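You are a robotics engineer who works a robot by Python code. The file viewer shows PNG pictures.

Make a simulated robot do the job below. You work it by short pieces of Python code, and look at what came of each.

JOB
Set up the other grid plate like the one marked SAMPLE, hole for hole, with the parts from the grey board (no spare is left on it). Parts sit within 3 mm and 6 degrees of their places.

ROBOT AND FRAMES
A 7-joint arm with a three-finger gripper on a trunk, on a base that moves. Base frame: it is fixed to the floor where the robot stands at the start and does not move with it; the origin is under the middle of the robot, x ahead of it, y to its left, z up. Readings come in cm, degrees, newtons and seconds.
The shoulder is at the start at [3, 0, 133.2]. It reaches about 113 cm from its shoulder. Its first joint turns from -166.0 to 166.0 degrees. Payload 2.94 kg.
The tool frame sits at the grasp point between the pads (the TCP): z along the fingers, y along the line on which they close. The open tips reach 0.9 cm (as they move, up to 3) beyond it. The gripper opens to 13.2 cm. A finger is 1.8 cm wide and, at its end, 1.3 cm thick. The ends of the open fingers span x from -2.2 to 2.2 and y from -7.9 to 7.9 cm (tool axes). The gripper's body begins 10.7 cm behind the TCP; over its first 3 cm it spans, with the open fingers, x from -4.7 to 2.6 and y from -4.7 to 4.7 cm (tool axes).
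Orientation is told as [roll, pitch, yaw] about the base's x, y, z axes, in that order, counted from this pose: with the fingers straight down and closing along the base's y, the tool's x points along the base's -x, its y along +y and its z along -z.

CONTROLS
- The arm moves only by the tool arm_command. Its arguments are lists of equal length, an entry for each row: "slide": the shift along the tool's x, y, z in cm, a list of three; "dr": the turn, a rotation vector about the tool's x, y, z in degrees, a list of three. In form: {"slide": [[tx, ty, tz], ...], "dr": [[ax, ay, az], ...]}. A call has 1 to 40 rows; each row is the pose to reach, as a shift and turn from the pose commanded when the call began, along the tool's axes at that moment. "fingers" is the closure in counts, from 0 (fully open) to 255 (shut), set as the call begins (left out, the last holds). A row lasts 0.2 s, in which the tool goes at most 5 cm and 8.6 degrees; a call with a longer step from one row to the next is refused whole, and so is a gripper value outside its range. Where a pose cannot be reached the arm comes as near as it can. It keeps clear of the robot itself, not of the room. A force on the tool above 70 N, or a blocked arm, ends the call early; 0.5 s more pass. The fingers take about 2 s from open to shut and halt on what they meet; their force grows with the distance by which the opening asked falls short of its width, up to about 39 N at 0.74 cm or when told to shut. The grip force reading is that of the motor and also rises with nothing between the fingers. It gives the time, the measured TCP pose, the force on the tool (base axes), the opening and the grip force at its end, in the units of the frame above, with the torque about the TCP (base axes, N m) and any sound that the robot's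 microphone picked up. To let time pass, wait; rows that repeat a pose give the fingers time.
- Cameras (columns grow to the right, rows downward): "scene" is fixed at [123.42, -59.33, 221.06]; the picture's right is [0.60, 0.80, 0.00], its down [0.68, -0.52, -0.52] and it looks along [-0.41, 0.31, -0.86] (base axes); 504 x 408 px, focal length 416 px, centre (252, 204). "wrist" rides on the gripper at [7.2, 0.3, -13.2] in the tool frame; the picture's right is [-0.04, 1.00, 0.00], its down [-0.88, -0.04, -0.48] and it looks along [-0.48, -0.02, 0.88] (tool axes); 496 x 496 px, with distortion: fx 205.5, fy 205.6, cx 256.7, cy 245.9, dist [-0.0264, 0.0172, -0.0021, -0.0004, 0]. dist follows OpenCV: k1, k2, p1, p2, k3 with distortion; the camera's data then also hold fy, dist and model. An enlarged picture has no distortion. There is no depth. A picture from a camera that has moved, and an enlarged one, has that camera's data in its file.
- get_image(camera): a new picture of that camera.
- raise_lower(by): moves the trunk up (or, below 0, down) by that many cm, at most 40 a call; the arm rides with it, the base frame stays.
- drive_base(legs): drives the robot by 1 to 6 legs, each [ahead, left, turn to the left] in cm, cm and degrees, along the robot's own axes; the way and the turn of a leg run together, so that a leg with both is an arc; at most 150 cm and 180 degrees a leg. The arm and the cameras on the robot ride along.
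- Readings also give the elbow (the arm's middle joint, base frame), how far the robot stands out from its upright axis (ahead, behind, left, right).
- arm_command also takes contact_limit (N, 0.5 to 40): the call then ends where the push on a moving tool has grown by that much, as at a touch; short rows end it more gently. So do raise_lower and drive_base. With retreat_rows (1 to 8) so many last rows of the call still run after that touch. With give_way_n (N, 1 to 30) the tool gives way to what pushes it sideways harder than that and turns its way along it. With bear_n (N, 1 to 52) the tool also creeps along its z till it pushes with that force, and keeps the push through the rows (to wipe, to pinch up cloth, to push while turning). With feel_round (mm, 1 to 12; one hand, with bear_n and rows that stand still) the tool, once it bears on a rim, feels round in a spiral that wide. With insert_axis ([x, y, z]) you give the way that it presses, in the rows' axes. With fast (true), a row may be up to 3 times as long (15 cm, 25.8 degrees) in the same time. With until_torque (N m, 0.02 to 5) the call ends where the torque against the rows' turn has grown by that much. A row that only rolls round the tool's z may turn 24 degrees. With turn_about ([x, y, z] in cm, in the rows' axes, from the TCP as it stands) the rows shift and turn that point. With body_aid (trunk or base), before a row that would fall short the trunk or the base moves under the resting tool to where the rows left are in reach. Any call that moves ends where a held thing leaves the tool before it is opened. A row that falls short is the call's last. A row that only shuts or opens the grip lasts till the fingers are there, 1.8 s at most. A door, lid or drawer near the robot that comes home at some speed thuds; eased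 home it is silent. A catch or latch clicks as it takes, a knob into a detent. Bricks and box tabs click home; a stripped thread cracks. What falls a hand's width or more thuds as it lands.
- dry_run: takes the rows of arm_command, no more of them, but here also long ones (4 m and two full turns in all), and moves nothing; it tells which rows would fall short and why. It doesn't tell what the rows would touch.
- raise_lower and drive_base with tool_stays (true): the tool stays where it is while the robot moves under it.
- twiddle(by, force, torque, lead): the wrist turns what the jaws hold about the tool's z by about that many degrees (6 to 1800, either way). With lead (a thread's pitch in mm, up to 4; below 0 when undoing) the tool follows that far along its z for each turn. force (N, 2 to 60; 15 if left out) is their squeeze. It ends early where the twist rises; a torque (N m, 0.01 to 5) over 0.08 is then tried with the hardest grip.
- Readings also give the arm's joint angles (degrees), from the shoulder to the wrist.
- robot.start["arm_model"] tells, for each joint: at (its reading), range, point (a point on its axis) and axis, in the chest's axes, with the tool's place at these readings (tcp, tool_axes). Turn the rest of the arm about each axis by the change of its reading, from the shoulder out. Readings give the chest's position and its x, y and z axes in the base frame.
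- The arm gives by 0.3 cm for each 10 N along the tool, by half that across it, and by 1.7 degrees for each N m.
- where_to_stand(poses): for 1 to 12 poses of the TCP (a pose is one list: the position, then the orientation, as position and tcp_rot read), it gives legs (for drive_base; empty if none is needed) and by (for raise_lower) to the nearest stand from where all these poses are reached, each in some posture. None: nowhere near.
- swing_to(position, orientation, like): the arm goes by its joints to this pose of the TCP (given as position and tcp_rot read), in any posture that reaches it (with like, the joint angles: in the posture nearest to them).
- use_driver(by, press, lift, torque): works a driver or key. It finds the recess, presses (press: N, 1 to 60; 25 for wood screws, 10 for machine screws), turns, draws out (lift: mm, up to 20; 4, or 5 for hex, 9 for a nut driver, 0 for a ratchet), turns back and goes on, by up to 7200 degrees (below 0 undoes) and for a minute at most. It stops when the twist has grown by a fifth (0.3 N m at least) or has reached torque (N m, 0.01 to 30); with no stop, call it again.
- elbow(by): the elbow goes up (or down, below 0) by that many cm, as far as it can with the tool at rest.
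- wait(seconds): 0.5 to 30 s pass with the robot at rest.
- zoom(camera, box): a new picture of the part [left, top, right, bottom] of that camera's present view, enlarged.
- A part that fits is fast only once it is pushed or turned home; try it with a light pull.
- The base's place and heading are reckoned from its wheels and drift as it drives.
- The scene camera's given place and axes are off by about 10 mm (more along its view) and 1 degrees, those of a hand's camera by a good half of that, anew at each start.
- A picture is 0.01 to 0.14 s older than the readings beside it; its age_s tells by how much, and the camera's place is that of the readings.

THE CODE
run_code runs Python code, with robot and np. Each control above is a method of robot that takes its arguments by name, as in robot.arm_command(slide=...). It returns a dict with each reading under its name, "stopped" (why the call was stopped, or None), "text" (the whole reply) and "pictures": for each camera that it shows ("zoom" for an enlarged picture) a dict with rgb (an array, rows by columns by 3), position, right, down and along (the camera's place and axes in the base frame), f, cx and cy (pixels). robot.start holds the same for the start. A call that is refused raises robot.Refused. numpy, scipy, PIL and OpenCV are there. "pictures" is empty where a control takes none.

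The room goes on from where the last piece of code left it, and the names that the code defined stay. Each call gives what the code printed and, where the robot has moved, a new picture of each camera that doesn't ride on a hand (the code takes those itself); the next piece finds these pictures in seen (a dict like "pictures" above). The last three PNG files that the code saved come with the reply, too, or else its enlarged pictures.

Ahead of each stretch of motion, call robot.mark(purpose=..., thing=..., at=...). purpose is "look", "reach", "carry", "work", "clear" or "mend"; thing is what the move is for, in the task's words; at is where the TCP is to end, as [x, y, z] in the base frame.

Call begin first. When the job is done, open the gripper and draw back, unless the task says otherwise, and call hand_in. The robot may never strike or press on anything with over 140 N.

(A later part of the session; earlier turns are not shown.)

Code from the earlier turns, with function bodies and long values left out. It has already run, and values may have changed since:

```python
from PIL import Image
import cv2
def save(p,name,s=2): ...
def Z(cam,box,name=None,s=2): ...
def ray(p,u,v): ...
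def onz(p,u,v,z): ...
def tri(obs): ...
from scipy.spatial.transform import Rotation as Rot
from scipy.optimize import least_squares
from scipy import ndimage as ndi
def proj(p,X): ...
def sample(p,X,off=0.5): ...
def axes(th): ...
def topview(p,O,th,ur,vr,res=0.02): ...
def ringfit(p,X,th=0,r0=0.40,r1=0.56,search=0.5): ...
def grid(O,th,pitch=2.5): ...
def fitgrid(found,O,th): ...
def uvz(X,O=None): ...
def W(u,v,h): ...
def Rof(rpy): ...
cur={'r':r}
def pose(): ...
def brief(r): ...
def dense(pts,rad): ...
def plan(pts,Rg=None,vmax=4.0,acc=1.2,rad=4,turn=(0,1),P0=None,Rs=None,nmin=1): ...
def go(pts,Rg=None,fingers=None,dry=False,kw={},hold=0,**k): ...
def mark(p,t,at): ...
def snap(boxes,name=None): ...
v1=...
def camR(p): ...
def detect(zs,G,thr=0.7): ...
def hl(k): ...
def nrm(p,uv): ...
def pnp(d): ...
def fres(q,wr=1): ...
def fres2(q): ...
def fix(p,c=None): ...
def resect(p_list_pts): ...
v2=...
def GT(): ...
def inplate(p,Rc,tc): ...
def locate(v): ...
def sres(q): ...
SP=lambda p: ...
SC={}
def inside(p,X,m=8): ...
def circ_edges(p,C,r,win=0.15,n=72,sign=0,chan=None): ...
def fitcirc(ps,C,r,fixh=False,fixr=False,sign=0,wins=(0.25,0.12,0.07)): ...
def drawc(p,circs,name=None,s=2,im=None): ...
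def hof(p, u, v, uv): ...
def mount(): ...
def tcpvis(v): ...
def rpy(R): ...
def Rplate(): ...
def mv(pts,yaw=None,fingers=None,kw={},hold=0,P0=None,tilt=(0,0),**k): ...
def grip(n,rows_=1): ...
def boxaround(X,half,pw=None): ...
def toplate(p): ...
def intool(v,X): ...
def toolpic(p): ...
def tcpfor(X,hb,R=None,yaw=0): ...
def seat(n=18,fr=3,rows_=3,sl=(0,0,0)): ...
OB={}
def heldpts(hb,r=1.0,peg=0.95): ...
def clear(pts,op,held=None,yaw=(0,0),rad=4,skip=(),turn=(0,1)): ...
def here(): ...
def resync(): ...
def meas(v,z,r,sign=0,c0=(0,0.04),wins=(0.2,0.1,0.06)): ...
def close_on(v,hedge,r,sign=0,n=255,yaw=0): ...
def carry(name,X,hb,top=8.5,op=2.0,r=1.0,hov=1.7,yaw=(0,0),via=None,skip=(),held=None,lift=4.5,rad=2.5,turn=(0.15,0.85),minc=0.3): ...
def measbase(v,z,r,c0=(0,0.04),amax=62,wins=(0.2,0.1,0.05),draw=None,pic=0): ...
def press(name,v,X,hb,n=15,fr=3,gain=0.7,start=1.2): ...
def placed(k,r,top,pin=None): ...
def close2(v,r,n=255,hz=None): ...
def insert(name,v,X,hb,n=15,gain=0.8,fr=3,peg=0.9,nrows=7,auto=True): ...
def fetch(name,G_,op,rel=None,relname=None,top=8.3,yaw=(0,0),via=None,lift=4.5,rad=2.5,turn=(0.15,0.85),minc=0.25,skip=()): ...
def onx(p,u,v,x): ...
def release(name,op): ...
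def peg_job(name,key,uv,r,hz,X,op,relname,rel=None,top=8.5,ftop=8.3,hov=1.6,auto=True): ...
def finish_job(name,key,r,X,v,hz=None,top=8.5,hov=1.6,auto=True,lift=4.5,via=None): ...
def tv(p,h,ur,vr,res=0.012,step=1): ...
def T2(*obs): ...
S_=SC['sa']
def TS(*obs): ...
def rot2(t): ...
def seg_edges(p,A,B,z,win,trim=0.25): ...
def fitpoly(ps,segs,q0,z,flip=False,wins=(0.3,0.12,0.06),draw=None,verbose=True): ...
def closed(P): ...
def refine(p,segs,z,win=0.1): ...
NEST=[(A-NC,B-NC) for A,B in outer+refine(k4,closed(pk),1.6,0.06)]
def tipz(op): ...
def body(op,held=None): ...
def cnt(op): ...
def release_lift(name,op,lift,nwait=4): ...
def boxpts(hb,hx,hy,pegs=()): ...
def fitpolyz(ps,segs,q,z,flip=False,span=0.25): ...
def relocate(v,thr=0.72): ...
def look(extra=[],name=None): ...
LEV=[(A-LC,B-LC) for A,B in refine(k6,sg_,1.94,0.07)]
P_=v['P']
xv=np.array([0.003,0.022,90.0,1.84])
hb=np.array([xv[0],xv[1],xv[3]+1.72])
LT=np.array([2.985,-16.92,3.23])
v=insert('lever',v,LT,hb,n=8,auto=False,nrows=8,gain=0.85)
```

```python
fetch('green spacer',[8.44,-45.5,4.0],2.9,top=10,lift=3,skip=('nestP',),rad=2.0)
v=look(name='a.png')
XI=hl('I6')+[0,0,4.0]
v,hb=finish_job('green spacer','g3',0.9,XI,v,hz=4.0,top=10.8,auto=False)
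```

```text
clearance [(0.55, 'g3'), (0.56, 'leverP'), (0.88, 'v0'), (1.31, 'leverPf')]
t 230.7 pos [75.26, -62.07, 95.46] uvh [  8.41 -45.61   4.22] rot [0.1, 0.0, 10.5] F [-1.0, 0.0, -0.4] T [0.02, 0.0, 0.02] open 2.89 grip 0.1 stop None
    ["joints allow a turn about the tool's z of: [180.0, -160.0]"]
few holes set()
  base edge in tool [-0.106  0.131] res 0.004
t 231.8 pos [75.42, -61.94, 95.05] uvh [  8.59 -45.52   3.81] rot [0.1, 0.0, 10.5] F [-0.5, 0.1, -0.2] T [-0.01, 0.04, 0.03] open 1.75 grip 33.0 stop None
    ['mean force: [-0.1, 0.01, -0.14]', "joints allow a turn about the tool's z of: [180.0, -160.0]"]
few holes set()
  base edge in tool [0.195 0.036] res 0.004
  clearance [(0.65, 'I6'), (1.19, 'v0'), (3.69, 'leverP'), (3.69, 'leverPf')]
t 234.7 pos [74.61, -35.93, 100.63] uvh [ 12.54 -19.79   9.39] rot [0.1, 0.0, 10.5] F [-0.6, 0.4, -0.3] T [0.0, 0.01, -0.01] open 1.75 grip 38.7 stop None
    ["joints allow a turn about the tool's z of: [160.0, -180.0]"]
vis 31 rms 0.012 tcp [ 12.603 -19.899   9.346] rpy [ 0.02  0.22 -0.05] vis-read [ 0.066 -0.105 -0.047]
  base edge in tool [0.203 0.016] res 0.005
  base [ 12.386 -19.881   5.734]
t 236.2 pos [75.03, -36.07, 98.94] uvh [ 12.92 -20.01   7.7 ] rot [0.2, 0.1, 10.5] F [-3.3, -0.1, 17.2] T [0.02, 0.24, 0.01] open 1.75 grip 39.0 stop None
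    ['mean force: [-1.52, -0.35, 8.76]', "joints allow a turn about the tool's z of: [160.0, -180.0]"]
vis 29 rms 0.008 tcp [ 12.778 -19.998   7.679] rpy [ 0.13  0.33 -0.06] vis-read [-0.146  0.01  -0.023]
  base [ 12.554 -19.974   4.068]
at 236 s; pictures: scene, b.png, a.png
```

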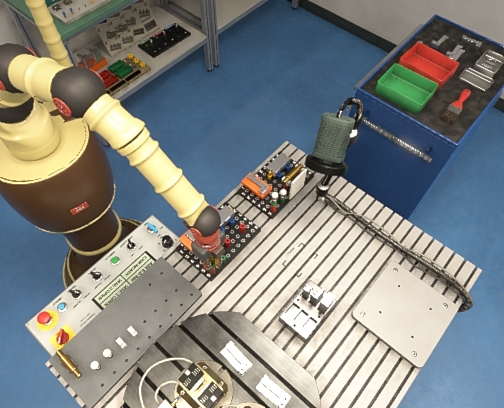

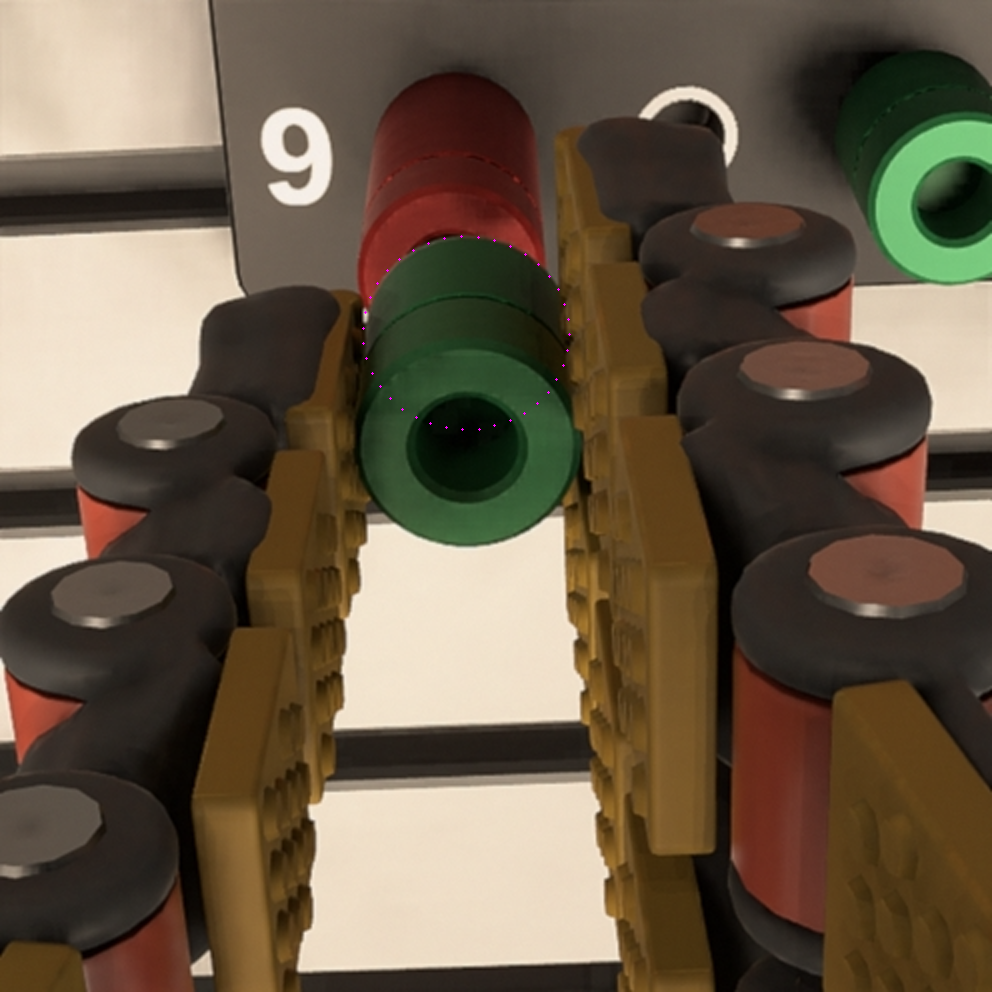

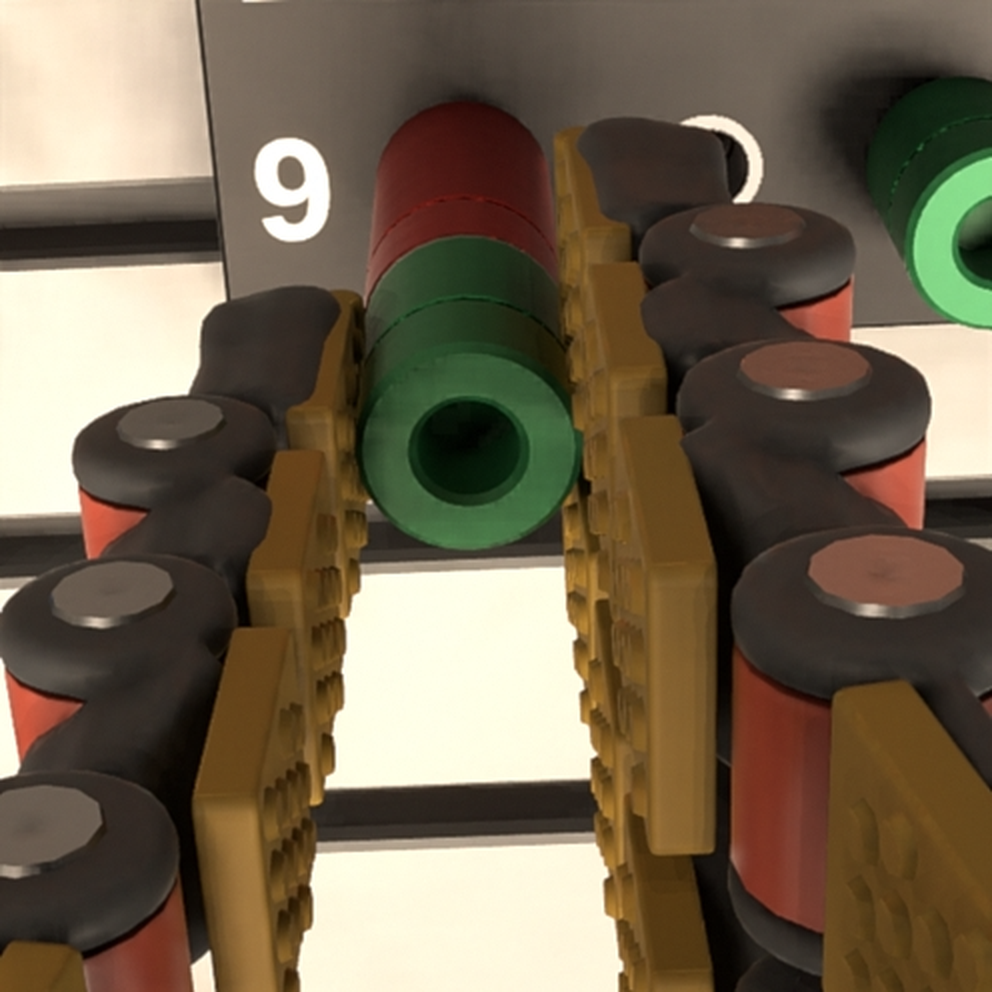

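```python
OB['I6']=(12.5,-20,.9,.9,6.5,1)
pv=v2['p'][10];b1_=onz(pv,778/2,319/2,0.2);b2_=onz(pv,911/2,629/2,0.2);print(b1_,b2_)
t1=hof(pv,619/2,337/2,b1_[:2]);t2=hof(pv,778/2,673/2,b2_[:2]);print(t1,t2,hof(pv,798/2,487/2,(b1_+b2_)[:2]/2))
hV=(t1[2]+t2[2])/2
print([onz(pv,a_/2,b_/2,hV).round(2)[:2] for a_,b_ in((466,345),(619,337),(636,372),(481,379),(620,650),(765,645),(778,673),(634,681))])
fetch('V-head',[8.45,-49.88,3.55],2.7,rel=2.7,relname='green spacer',top=11,lift=3)
v=look(name='a.png')
```

```text
[  6.99297346 -49.16654741   0.2       ] [  9.91676564 -49.21014581   0.2       ]
[  6.959 -49.169   1.965] [  9.932 -49.207   1.935] [  8.43  -49.192   0.796]
[array([  6.96, -50.57]), array([  6.96, -49.18]), array([  7.25, -49.18]), array([  7.24, -50.59]), array([  9.65, -50.58]), array([  9.67, -49.19]), array([  9.93, -49.19]), array([  9.94, -50.6 ])]
t 237.4 pos [74.87, -36.18, 98.83] uvh [ 12.75 -20.09   7.59] rot [-0.2, 0.0, 10.6] F [0.6, 0.0, -0.3] T [-0.03, 0.03, -0.02] open 2.73 grip 0.2 stop None
    ["joints allow a turn about the tool's z of: [160.0, -180.0]"]
vis 31 rms 0.013 tcp [ 12.739 -20.03    7.606] rpy [-0.26  0.04 -0.07] vis-read [-0.007  0.057  0.014]
  clearance [(0.29, 'I6'), (0.61, 'v0'), (0.75, 'v1'), (2.56, 'G6')]
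t 241.0 pos [76.21, -66.09, 94.77] uvh [  8.61 -49.74   3.53] rot [-0.1, 0.0, 10.5] F [-1.2, 0.2, -0.2] T [-0.01, 0.0, -0.01] open 2.73 grip 0.1 stop None
    ["joints allow a turn about the tool's z of: [180.0, -150.0]"]
few holes set()
at 241 s; pictures: scene, c.png, a.png
```

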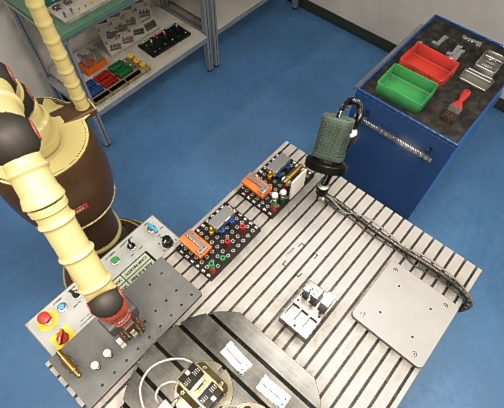

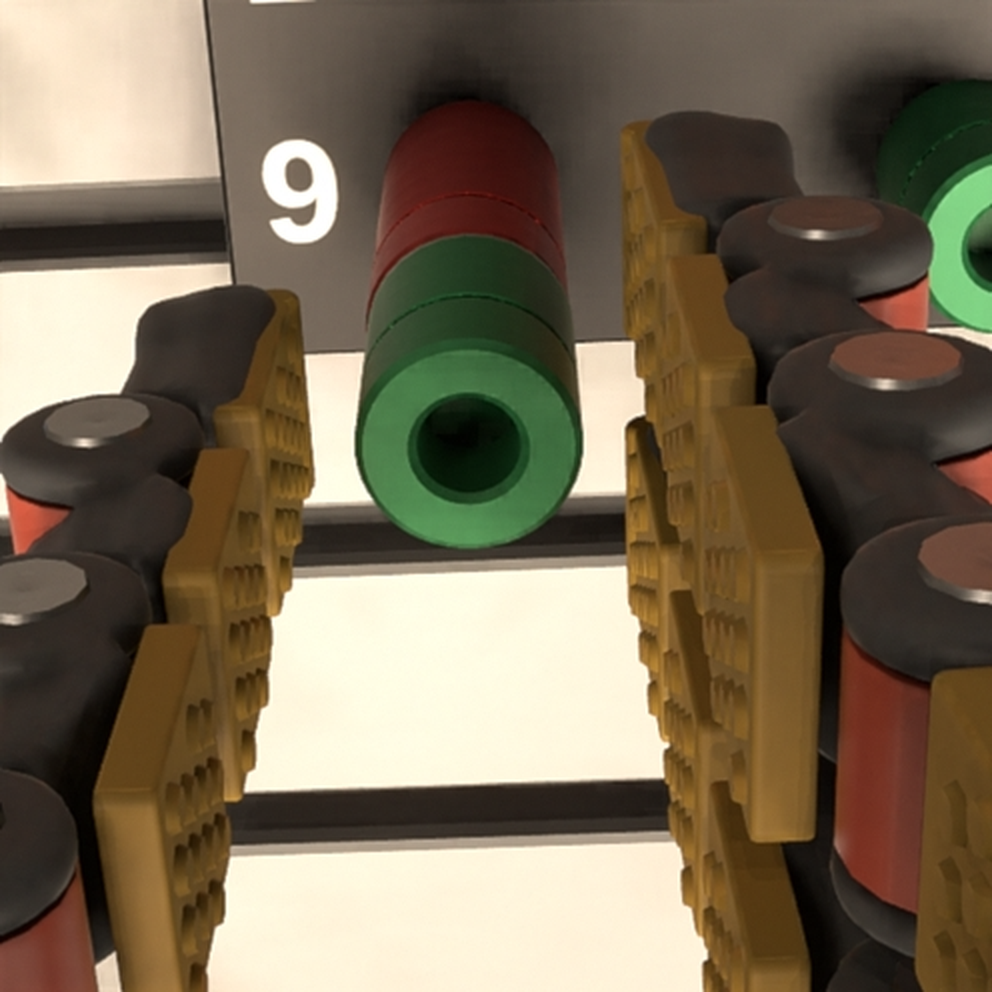

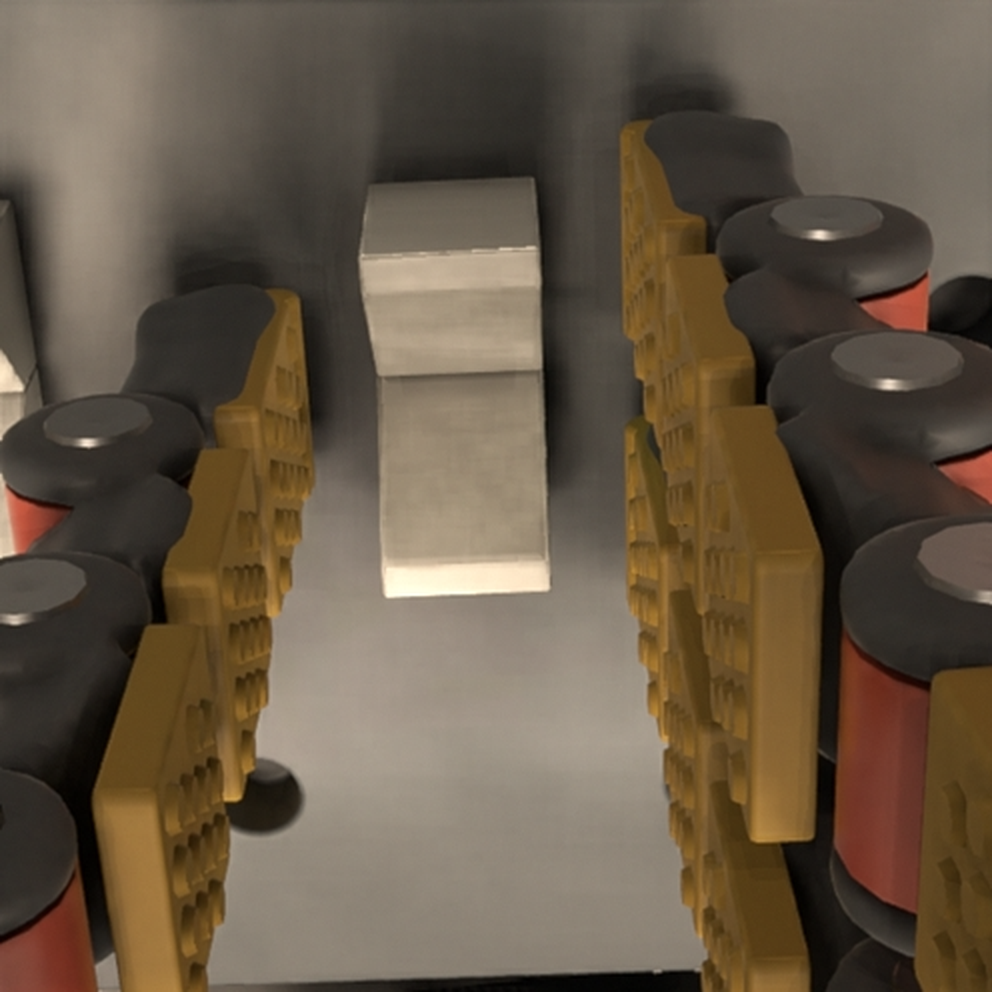

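```python
def fit3d(p,segs,q0,flip=True,wins=(14,6,3),draw=None,zw=3.0):
    """segs: 3D, object axes with z up; q=(x,y,z,theta)"""
    M=np.diag([-1.,1,-1]) if flip else np.eye(3);q=np.array(q0,float)
    tf=lambda q,P:q[:3]+(np.array(P,float)@Rot.from_euler('z',q[3],degrees=True).as_matrix().T)@M.T
    img=p['rgb']
    for win in wins:
        E=[]
        for A,B in segs:
            a_,b_=proj(p,tf(q,A)),proj(p,tf(q,B));L=np.linalg.norm(b_-a_);d=(b_-a_)/L;n=np.array([d[1],-d[0]])
            t=np.linspace(0.15,0.85,max(3,int(L/4)))*L;dd=np.arange(-win,win+.01,0.25)
            U=(a_+t[:,None,None]*d+dd[None,:,None]*n).astype(np.float32)
            im=cv2.remap(img,U[...,0]-0.5,U[...,1]-0.5,cv2.INTER_CUBIC).astype(float)
            m=np.linalg.norm(ndi.gaussian_filter1d(im,3,axis=1,order=1,mode='nearest'),axis=2);j=m.argmax(1);ok=(j>1)&(j<len(dd)-2)&(m.max(1)>0.8)
            E.append(U[np.arange(len(t)),j][ok])
        def res(x):
            o=[]
            for (A,B),Y in zip(segs,E):
                a_,b_=proj(p,tf(x,A)),proj(p,tf(x,B));d=(b_-a_)/np.linalg.norm(b_-a_);o.append((Y-a_)@np.array([d[1],-d[0]]))
            return np.r_[np.concatenate(o),(x[2]-q0[2])*zw*10]
        s=least_squares(res,q,loss='soft_l1',f_scale=0.6);q=s.x
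    print('  fit3d',q.round(3),'res %.2f px'%np.median(abs(s.fun)))
    if draw:
        im=cv2.resize(img,None,fx=2,fy=2,interpolation=cv2.INTER_CUBIC)
        for A,B in segs:
            for t in np.linspace(0,1,14):
                x=proj(p,tf(q,np.array(A)*(1-t)+np.array(B)*t))*2-0.5;cv2.circle(im,(int(round(x[0])),int(round(x[1]))),1,(255,0,255),-1)
        Image.fromarray(im).save(draw)
    return q
VS=[((-1.5,-.7,0),(-1.5,.7,0)),((-1.5,-.7,1.76),(-1.5,.7,1.76)),((1.5,-.7,1.76),(1.5,.7,1.76)),((0,-.7,.6),(0,.7,.6))]
for y_ in(-.7,.7): VS+=[((-1.5,y_,0),(-1.5,y_,1.76)),((-1.2,y_,1.76),(0,y_,.6)),((0,y_,.6),(1.2,y_,1.76))]
def vjob(v,key,X,top=11):
    P_=v['P'];q=fit3d(toolpic(v['z'][0]),VS,[0,0,P_[2]-0.2,0],draw='a.png',wins=(20,8,3))
    assert abs(q[0])<0.45 and abs(q[1])<0.45
    dl=np.array([-q[0]*0.8,q[1]*0.8,(3.18-q[2])*0.8])
    mv([P_+dl],fingers=255,P0=P_,hold=5)
    assert 1.2<cur['r']['opening']<1.55
    v=look();q=fit3d(toolpic(v['z'][0]),VS,[0,0,v['P'][2]-0.2,0],wins=(12,6,3),draw='c.png');hb=q[:3].copy()
    OB.pop(key)
    carry('V-head',X,hb,op=1.4,top=top,held=boxpts(hb,1.5,0.7,[(0,0)]),via=[np.array([8.3,-20,top])])
    v=look();q=fit3d(toolpic(v['z'][0]),VS,q,wins=(4,3),draw='b.png',zw=10);hb=q[:3].copy()
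    print('yaw',rpy(v['R'])[2]+q[3]);return v,hb
v,hb=vjob(v,'v0',hl('B5')+[0,0,4.0])
print('base',v['P']+v['R']@hb)
```

```text
fit3d [ 0.137 -0.04   3.445 -0.084] res 0.25 px
t 242.3 pos [76.05, -66.22, 94.59] uvh [  8.43 -49.84   3.35] rot [-0.1, 0.1, 10.5] F [-1.0, -0.3, -0.4] T [0.0, -0.02, 0.03] open 1.4 grip 38.4 stop None
    ['mean force: [-0.03, -0.36, 0.05]', "joints allow a turn about the tool's z of: [180.0, -150.0]"]
few holes set()
  fit3d [-0.026  0.001  3.241 -0.067] res 0.27 px
  clearance [(0.82, 'B5'), (1.18, 'v1'), (1.91, 'I6'), (2.32, 'leverPf')]
t 247.1 pos [68.75, -19.49, 99.97] uvh [ 9.77 -2.56  8.73] rot [-0.1, 0.1, 10.5] F [0.1, 0.3, 0.0] T [0.02, 0.0, 0.0] open 1.4 grip 38.6 stop None
    ["joints allow a turn about the tool's z of: [140.0, -190.0]"]
vis 50 rms 0.015 tcp [ 9.738 -2.494  8.843] rpy [-0.09  0.14 -0.06] vis-read [-0.036  0.067  0.111]
  fit3d [-0.03   0.002  3.244  0.08 ] res 0.28 px
yaw 0.02325187587097151
base [ 9.76004527 -2.49729711  5.59926044]
at 247 s; pictures: scene, a.png, c.png, b.png
```

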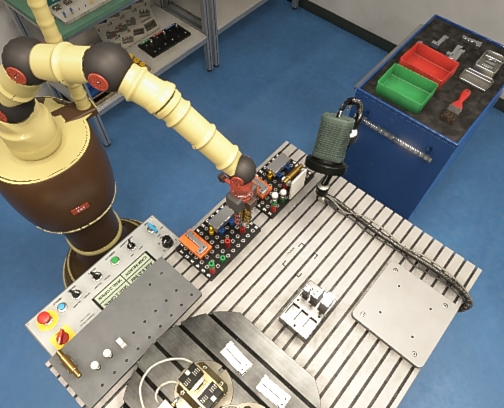

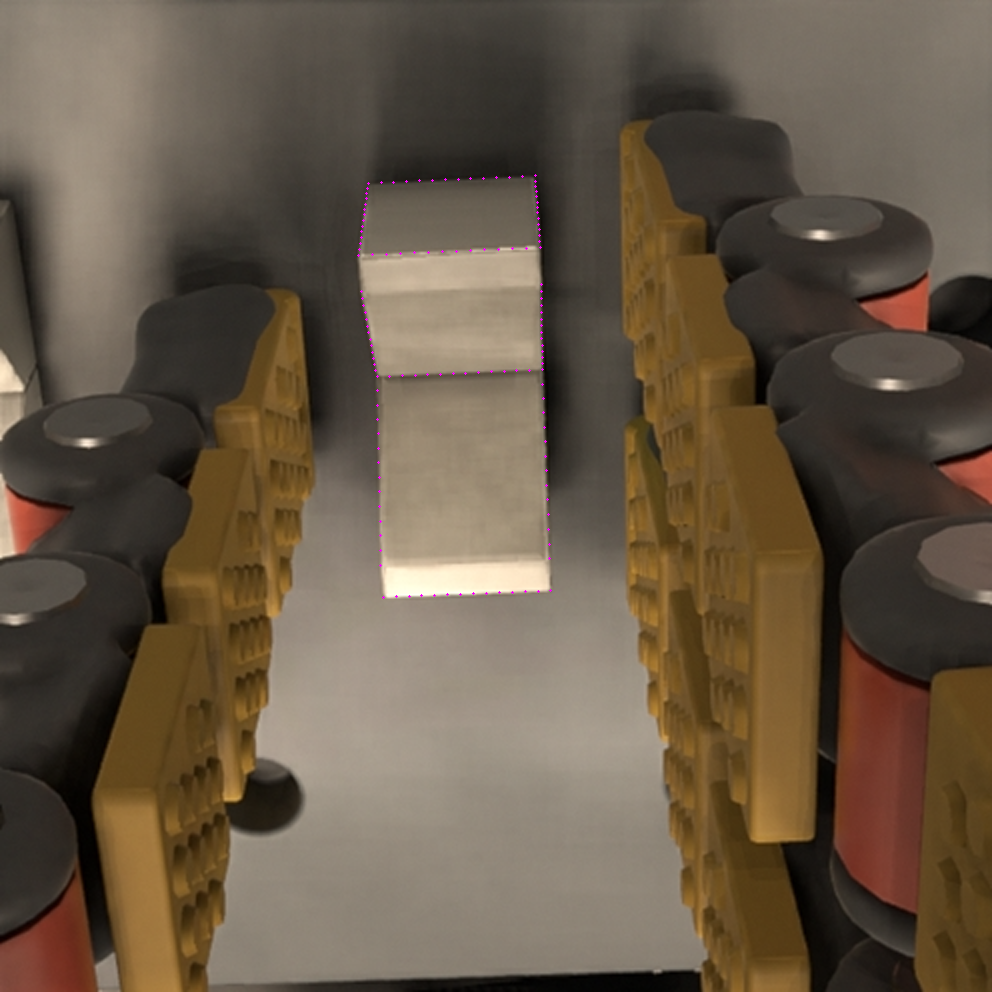

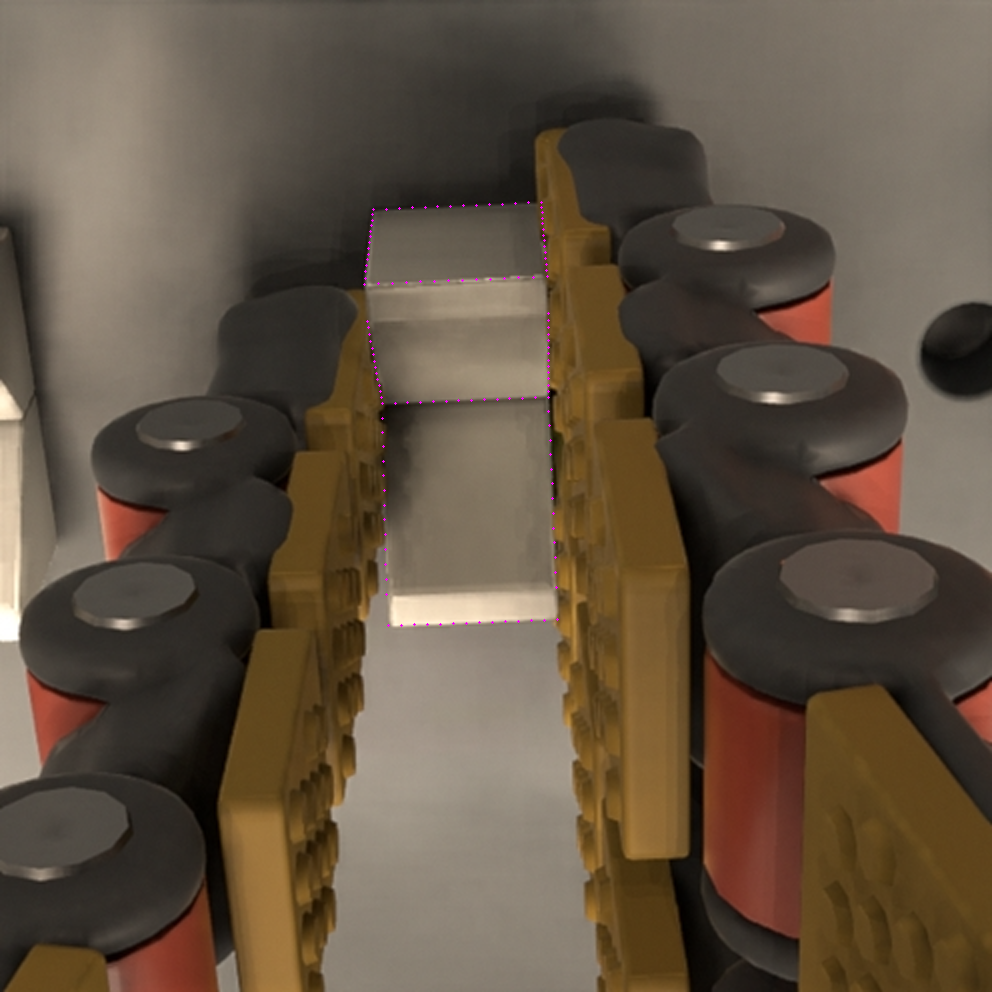

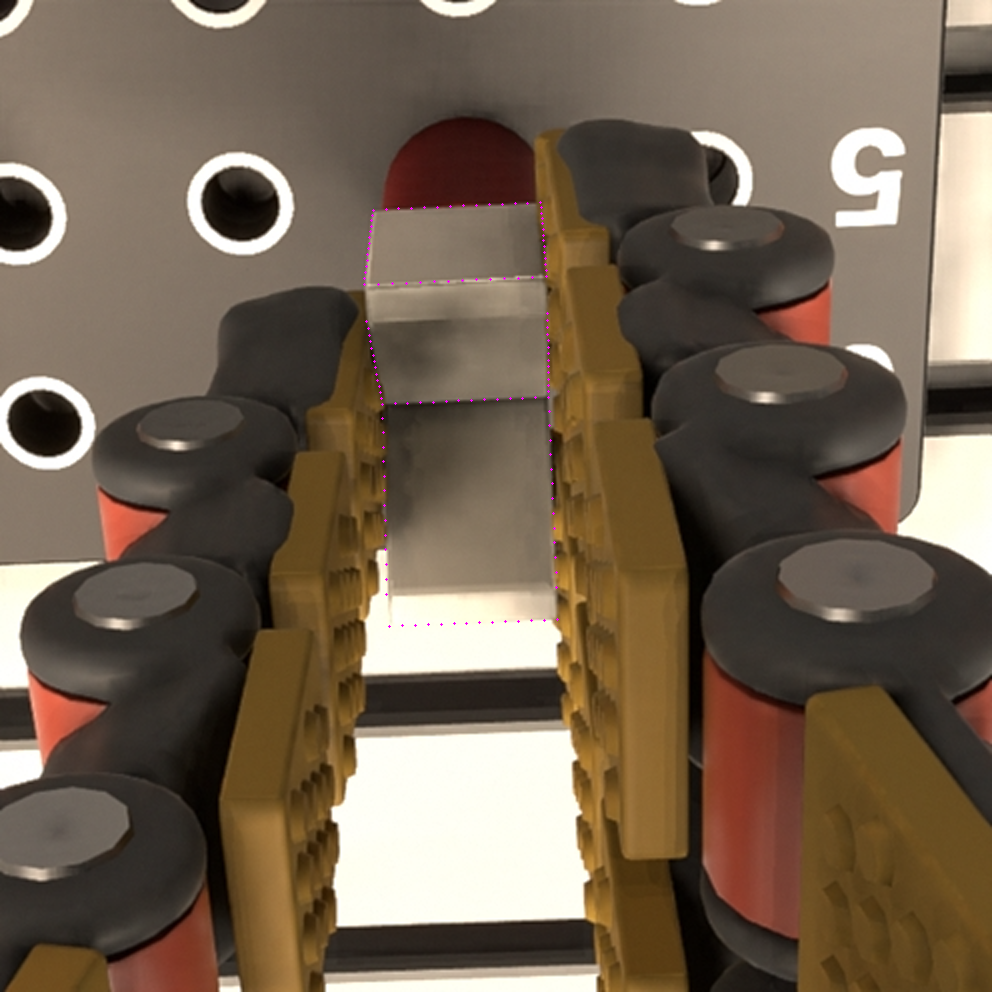

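```python
v=insert('V-head',v,hl('B5')+[0,0,4.0],hb,n=12,auto=False,nrows=8,gain=0.85)
```

```text
base [ 9.76  -2.497  5.599]
t 248.8 pos [68.93, -19.4, 98.35] uvh [ 9.97 -2.51  7.11] rot [-0.2, 0.2, 10.5] F [-2.8, -2.4, 11.9] T [-0.1, 0.15, 0.01] open 1.4 grip 39.3 stop None
    ['mean force: [-1.59, -0.57, 6.77]', "joints allow a turn about the tool's z of: [140.0, -190.0]"]
vis 38 rms 0.019 tcp [10.003 -2.511  7.201] rpy [-0.04  0.26 -0.05] vis-read [ 0.036 -0.006  0.089]
  base [10.018 -2.512  3.957]
at 249 s; pictures: scene, a.png
```

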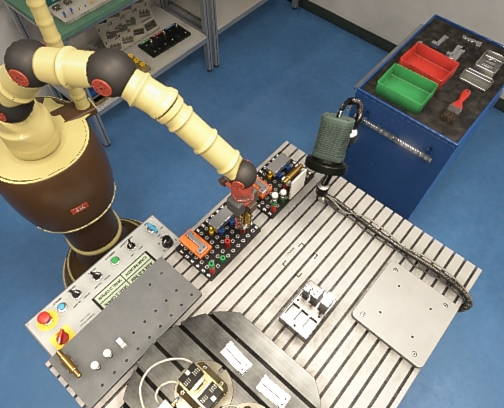

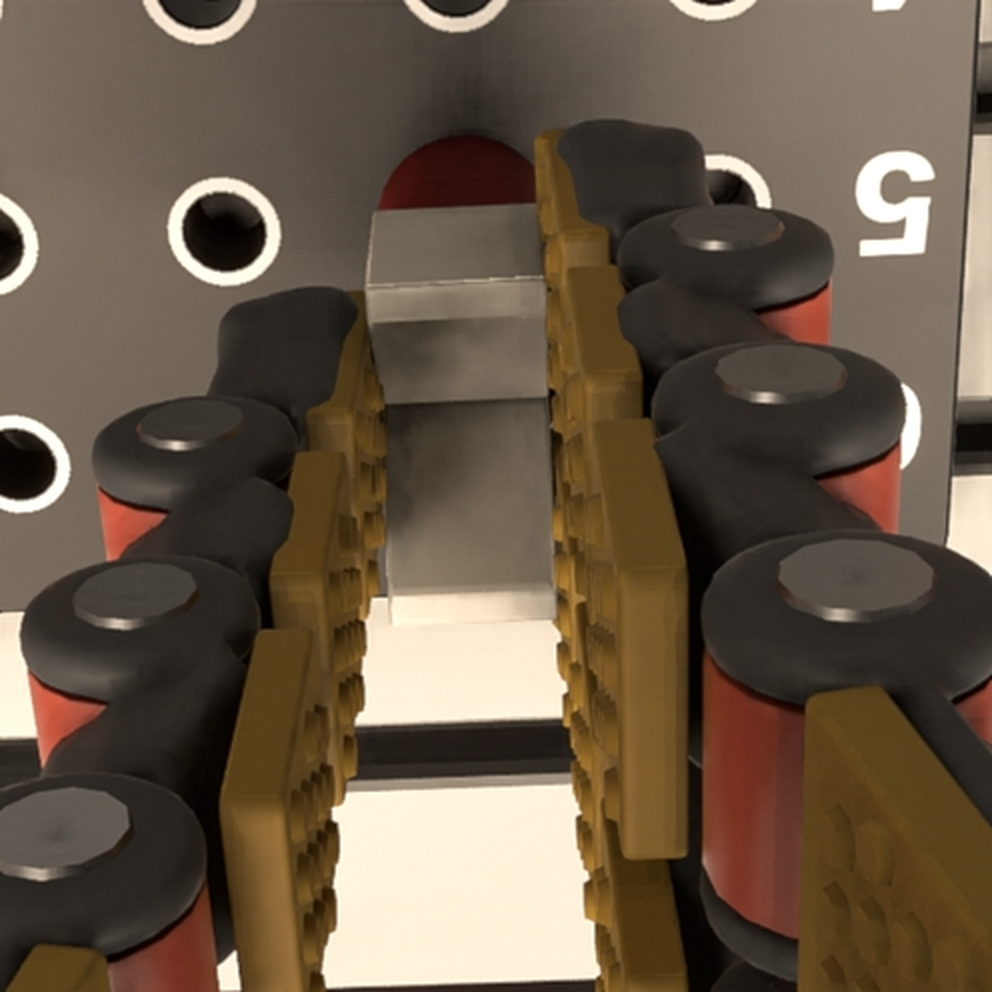

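```python
OB['B5v']=(10,-2.5,1.5,.7,5.76,0)
def fitsphere(ps,C,r,wins=(0.25,0.1,0.05),fixr=False,amask=None,draw=None):
    q=np.r_[C,r].astype(float)
    for win in wins:
        E=[]
        for p in ps:
            d=q[:3]-p['position'];D=np.linalg.norm(d);d/=D;e1=np.cross(p['down'],d);e1/=np.linalg.norm(e1);e2=np.cross(d,e1)
            a_=np.arange(72)*np.pi/36
            if amask is not None:a_=a_[amask(np.degrees(a_))]
            dd=np.arange(-win,win,0.005);dirs=np.cos(a_)[:,None]*e1+np.sin(a_)[:,None]*e2
            X=q[:3]+dirs[:,None]*(q[3]+dd)[None,:,None];im=sample(p,X).astype(float)
            m=np.linalg.norm(ndi.gaussian_filter1d(im,3,axis=1,order=1,mode='nearest'),axis=2);j=m.argmax(1);ok=(j>1)&(j<len(dd)-2)
            R_=X[np.arange(len(a_)),j][ok]-p['position'];E.append((p['position'],R_/np.linalg.norm(R_,axis=1)[:,None]))
        res=lambda x:np.r_[np.concatenate([np.linalg.norm(np.cross(x[:3]-c0,R_),axis=1)-x[3] for c0,R_ in E]),(x[3]-r)*(30 if fixr else 0.01),(x[2]-C[2])*(0.5 if fixr else 0.001)]
        s=least_squares(res,q,loss='cauchy',f_scale=0.01);q=s.x
    print('  sphere',q.round(3),'res %.3f'%np.median(abs(s.fun)));return q
for i in range(2): sp=fitsphere([v1['p'][9],SC['b3']],np.array([8.452,-58.7-4.4*i,4.1]),1.08)
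for X_ in ((12.5,16,6.4),(12.5,11,10.4)): fitsphere([S_],np.array(X_),sp[3],fixr=True)
drawc(v1['p'][9],[(8.452,-58.7,h,r_) for h,r_ in ((0.25,0.8),(1.2,0.8),(1.4,0.6))],'a.png');
```

```text
sphere [  8.45  -58.696   3.697   1.086] res 0.006
  sphere [  8.453 -63.095   3.693   1.087] res 0.006
  sphere [12.638 15.785  6.401  1.094] res 0.004
  sphere [13.042 10.198 11.525  1.087] res 0.006
at 249 s; pictures: a.png
```

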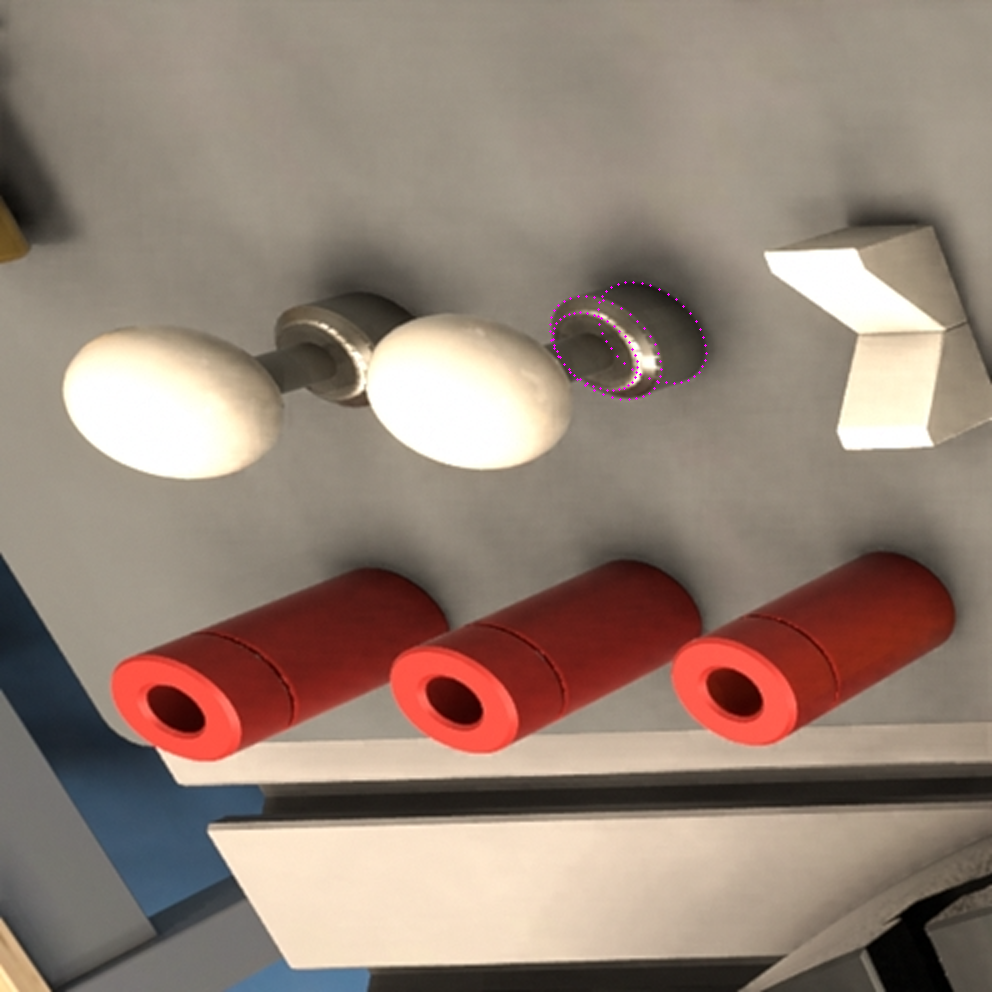

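```python
for i in range(2): OB[f's{i}']=(8.452,-58.7-4.4*i,1.1,1.1,4.8,1)
release_lift('V-head',2.7,3.3)
fetch('ball',[8.42,-58.7,5.5],3.6,top=10.5,lift=0.3,yaw=(0,-90),via=[np.array([7.5,-20,10.7])],turn=(0.4,0.85))
v=look(name='a.png')
tp=toolpic(v['z'][0]);z_=v['P'][2]-3.7
sp=fitsphere([tp],np.array([0,0,z_]),1.087,fixr=True,wins=(0.4,0.15,0.05));q=measbase(v,v['P'][2]-0.25,0.8,c0=sp[:2],amax=50,draw='a.png')
```

```text
t 250.8 pos [68.88, -19.35, 101.45] uvh [ 9.93 -2.45 10.21] rot [-0.2, 0.1, 10.5] F [0.0, -0.3, 0.3] T [0.0, -0.01, -0.02] open 2.74 grip 0.1 stop None
    ["joints allow a turn about the tool's z of: [140.0, -190.0]"]
vis 60 rms 0.015 tcp [ 9.904 -2.492 10.191] rpy [-0.08  0.18 -0.04] vis-read [-0.024 -0.045 -0.021]
  clearance [(0.67, 's0'), (1.46, 'v1'), (1.68, 's1'), (1.7, 'B5v')]
t 257.9 pos [77.69, -74.88, 96.85] uvh [  8.46 -58.65   5.61] rot [0.1, 0.3, -79.3] F [-0.8, 0.3, -0.7] T [-0.01, -0.01, 0.0] open 3.58 grip 0.1 stop None
    ["joints allow a turn about the tool's z of: [100.0, -230.0]"]
few holes set()
  sphere [0.046 0.067 1.931 1.087] res 0.005
  base edge in tool [0.003 0.058] res 0.001
at 258 s; pictures: scene, c.png, a.png
```

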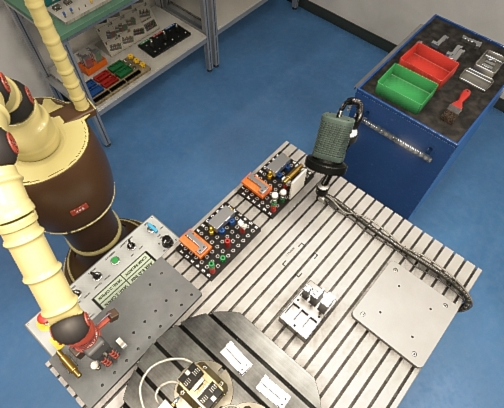

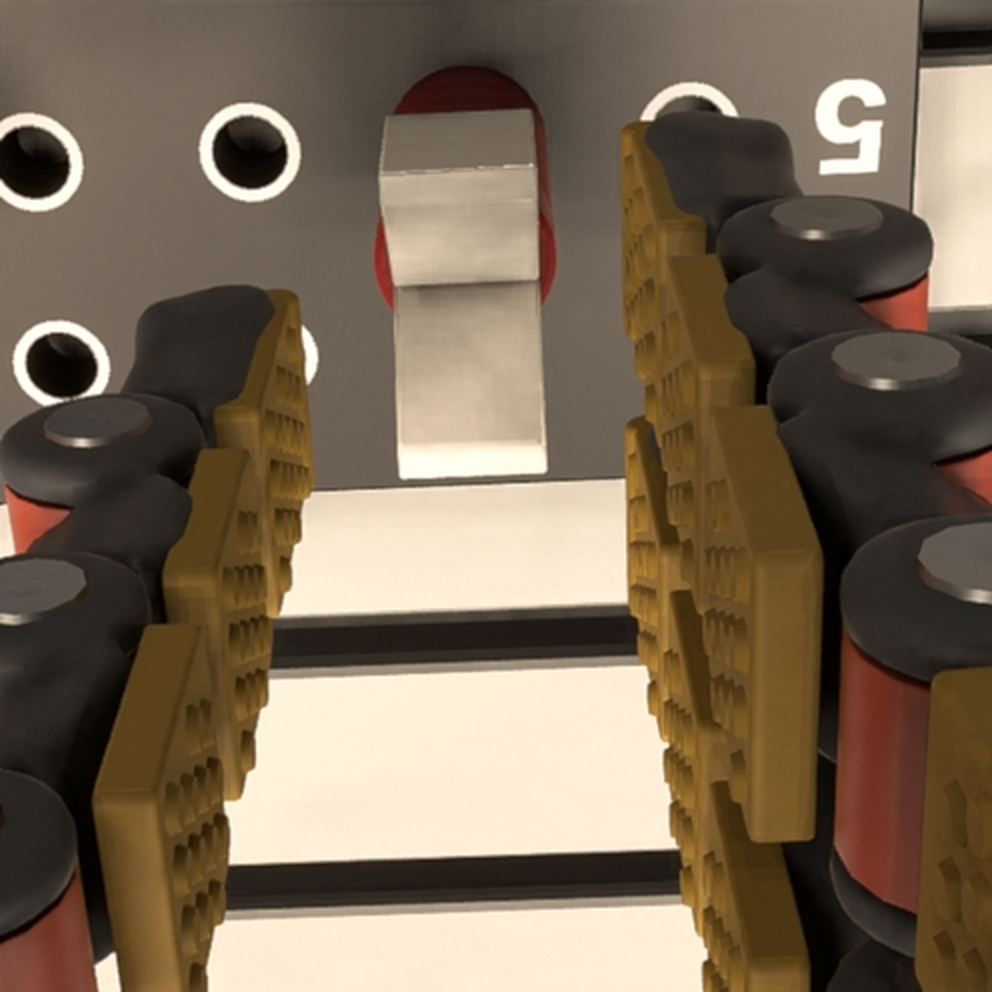

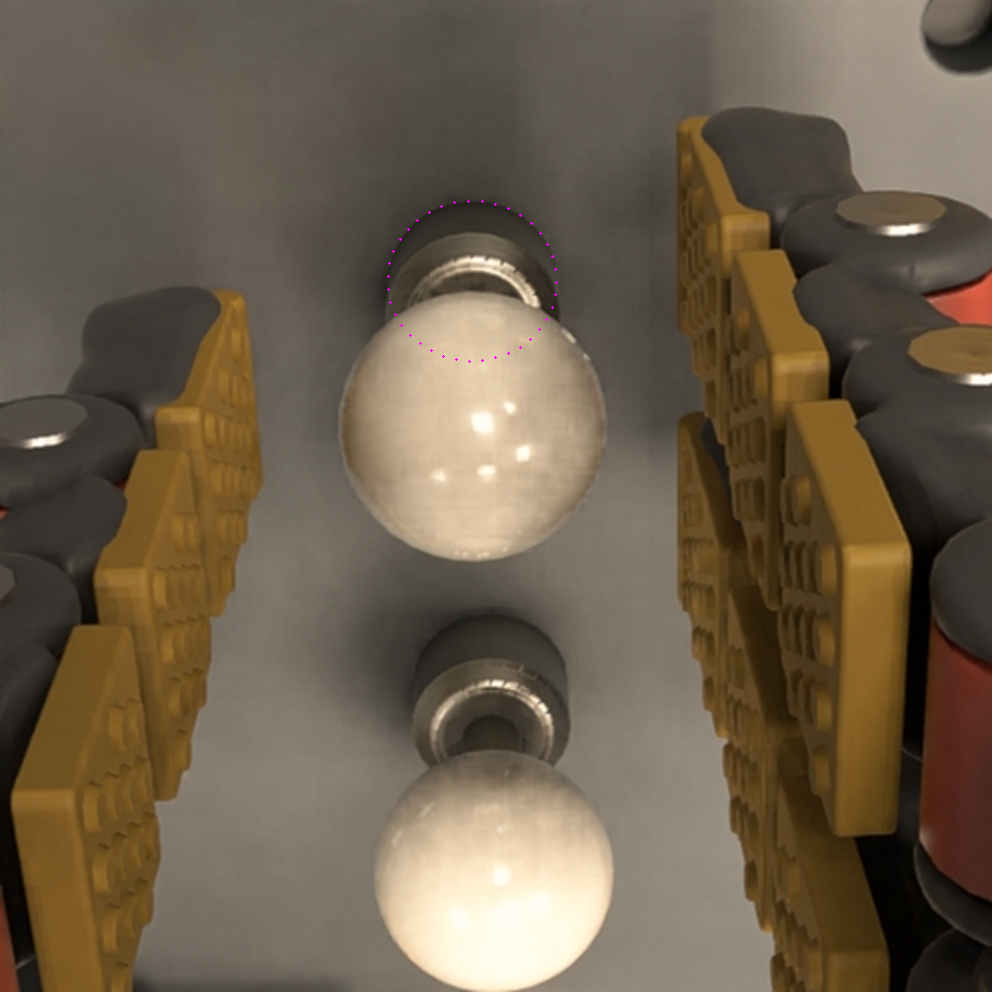

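```python
am=lambda a_:(np.abs(np.sin(np.radians(a_)))>0.5)
def ballmeas(v,sp,q,draw=None):
    tp=toolpic(v['z'][0]);s_=fitsphere([tp],sp[:3],1.087,fixr=True,wins=(0.15,0.08,0.05),amask=am)
    q=measbase(v,sp[2]+3.45,0.8,c0=q,amax=50,wins=(0.15,0.08,0.04),draw=draw)
    c0=s_[:2]+(sp[2]-s_[2])*(s_[:2]-tp['position'][:2])/(s_[2]-tp['position'][2])
    tilt=(q-c0)/3.45;print('  tilt deg',np.degrees(tilt).round(1))
    return np.r_[c0,sp[2]],q,np.r_[q+tilt*0.5,sp[2]+3.5]
grip(255)
v=look();sp[2]=fitsphere([toolpic(v['z'][0])],np.r_[sp[:2],v['P'][2]-3.7],1.087,fixr=True,amask=am)[2]
sp,q,hb=ballmeas(v,sp,q,'a.png')
OB.pop('s0')
XG=hl('G6')+[0,0,2.5]
carry('ball',XG,hb,op=2.15,r=0.8,top=13.6,yaw=(-90,-90))
v=look();sp,q,hb=ballmeas(v,sp,q,'b.png');print('base',v['P']+v['R']@hb)
```

```text
t 259.0 pos [77.68, -74.86, 96.93] uvh [  8.45 -58.63   5.69] rot [0.0, 0.4, -79.3] F [0.3, 0.1, -0.1] T [-0.02, 0.04, -0.02] open 2.09 grip 34.2 stop None
    ['mean force: [-0.05, 0.02, 0.03]', "joints allow a turn about the tool's z of: [100.0, -230.0]"]
few holes set()
  sphere [0.017 0.037 1.98  1.087] res 0.003
  sphere [0.022 0.036 1.969 1.087] res 0.003
  base edge in tool [-0.029 -0.002] res 0.000
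  tilt deg [-0.8 -0.6]
  clearance [(0.67, 'I6'), (0.8, 'G6'), (1.37, 's1'), (1.43, 'v1')]
t 263.6 pos [73.93, -31.22, 100.89] uvh [ 12.73 -15.04   9.65] rot [0.0, 0.0, -79.3] F [0.2, -0.5, -0.4] T [-0.03, 0.03, 0.01] open 2.09 grip 39.3 stop None
    ["joints allow a turn about the tool's z of: [60.0, -270.0]"]
vis 44 rms 0.015 tcp [ 12.657 -14.999   9.704] rpy [  0.01   0.04 -89.88] vis-read [-0.07   0.04   0.052]
  sphere [0.016 0.032 1.966 1.087] res 0.007
  base edge in tool [-0.01   0.011] res 0.005
  tilt deg [-0.3 -0.3]
base [ 12.66575287 -15.00799756   4.22473565]
at 264 s; pictures: scene, a.png, b.png
```

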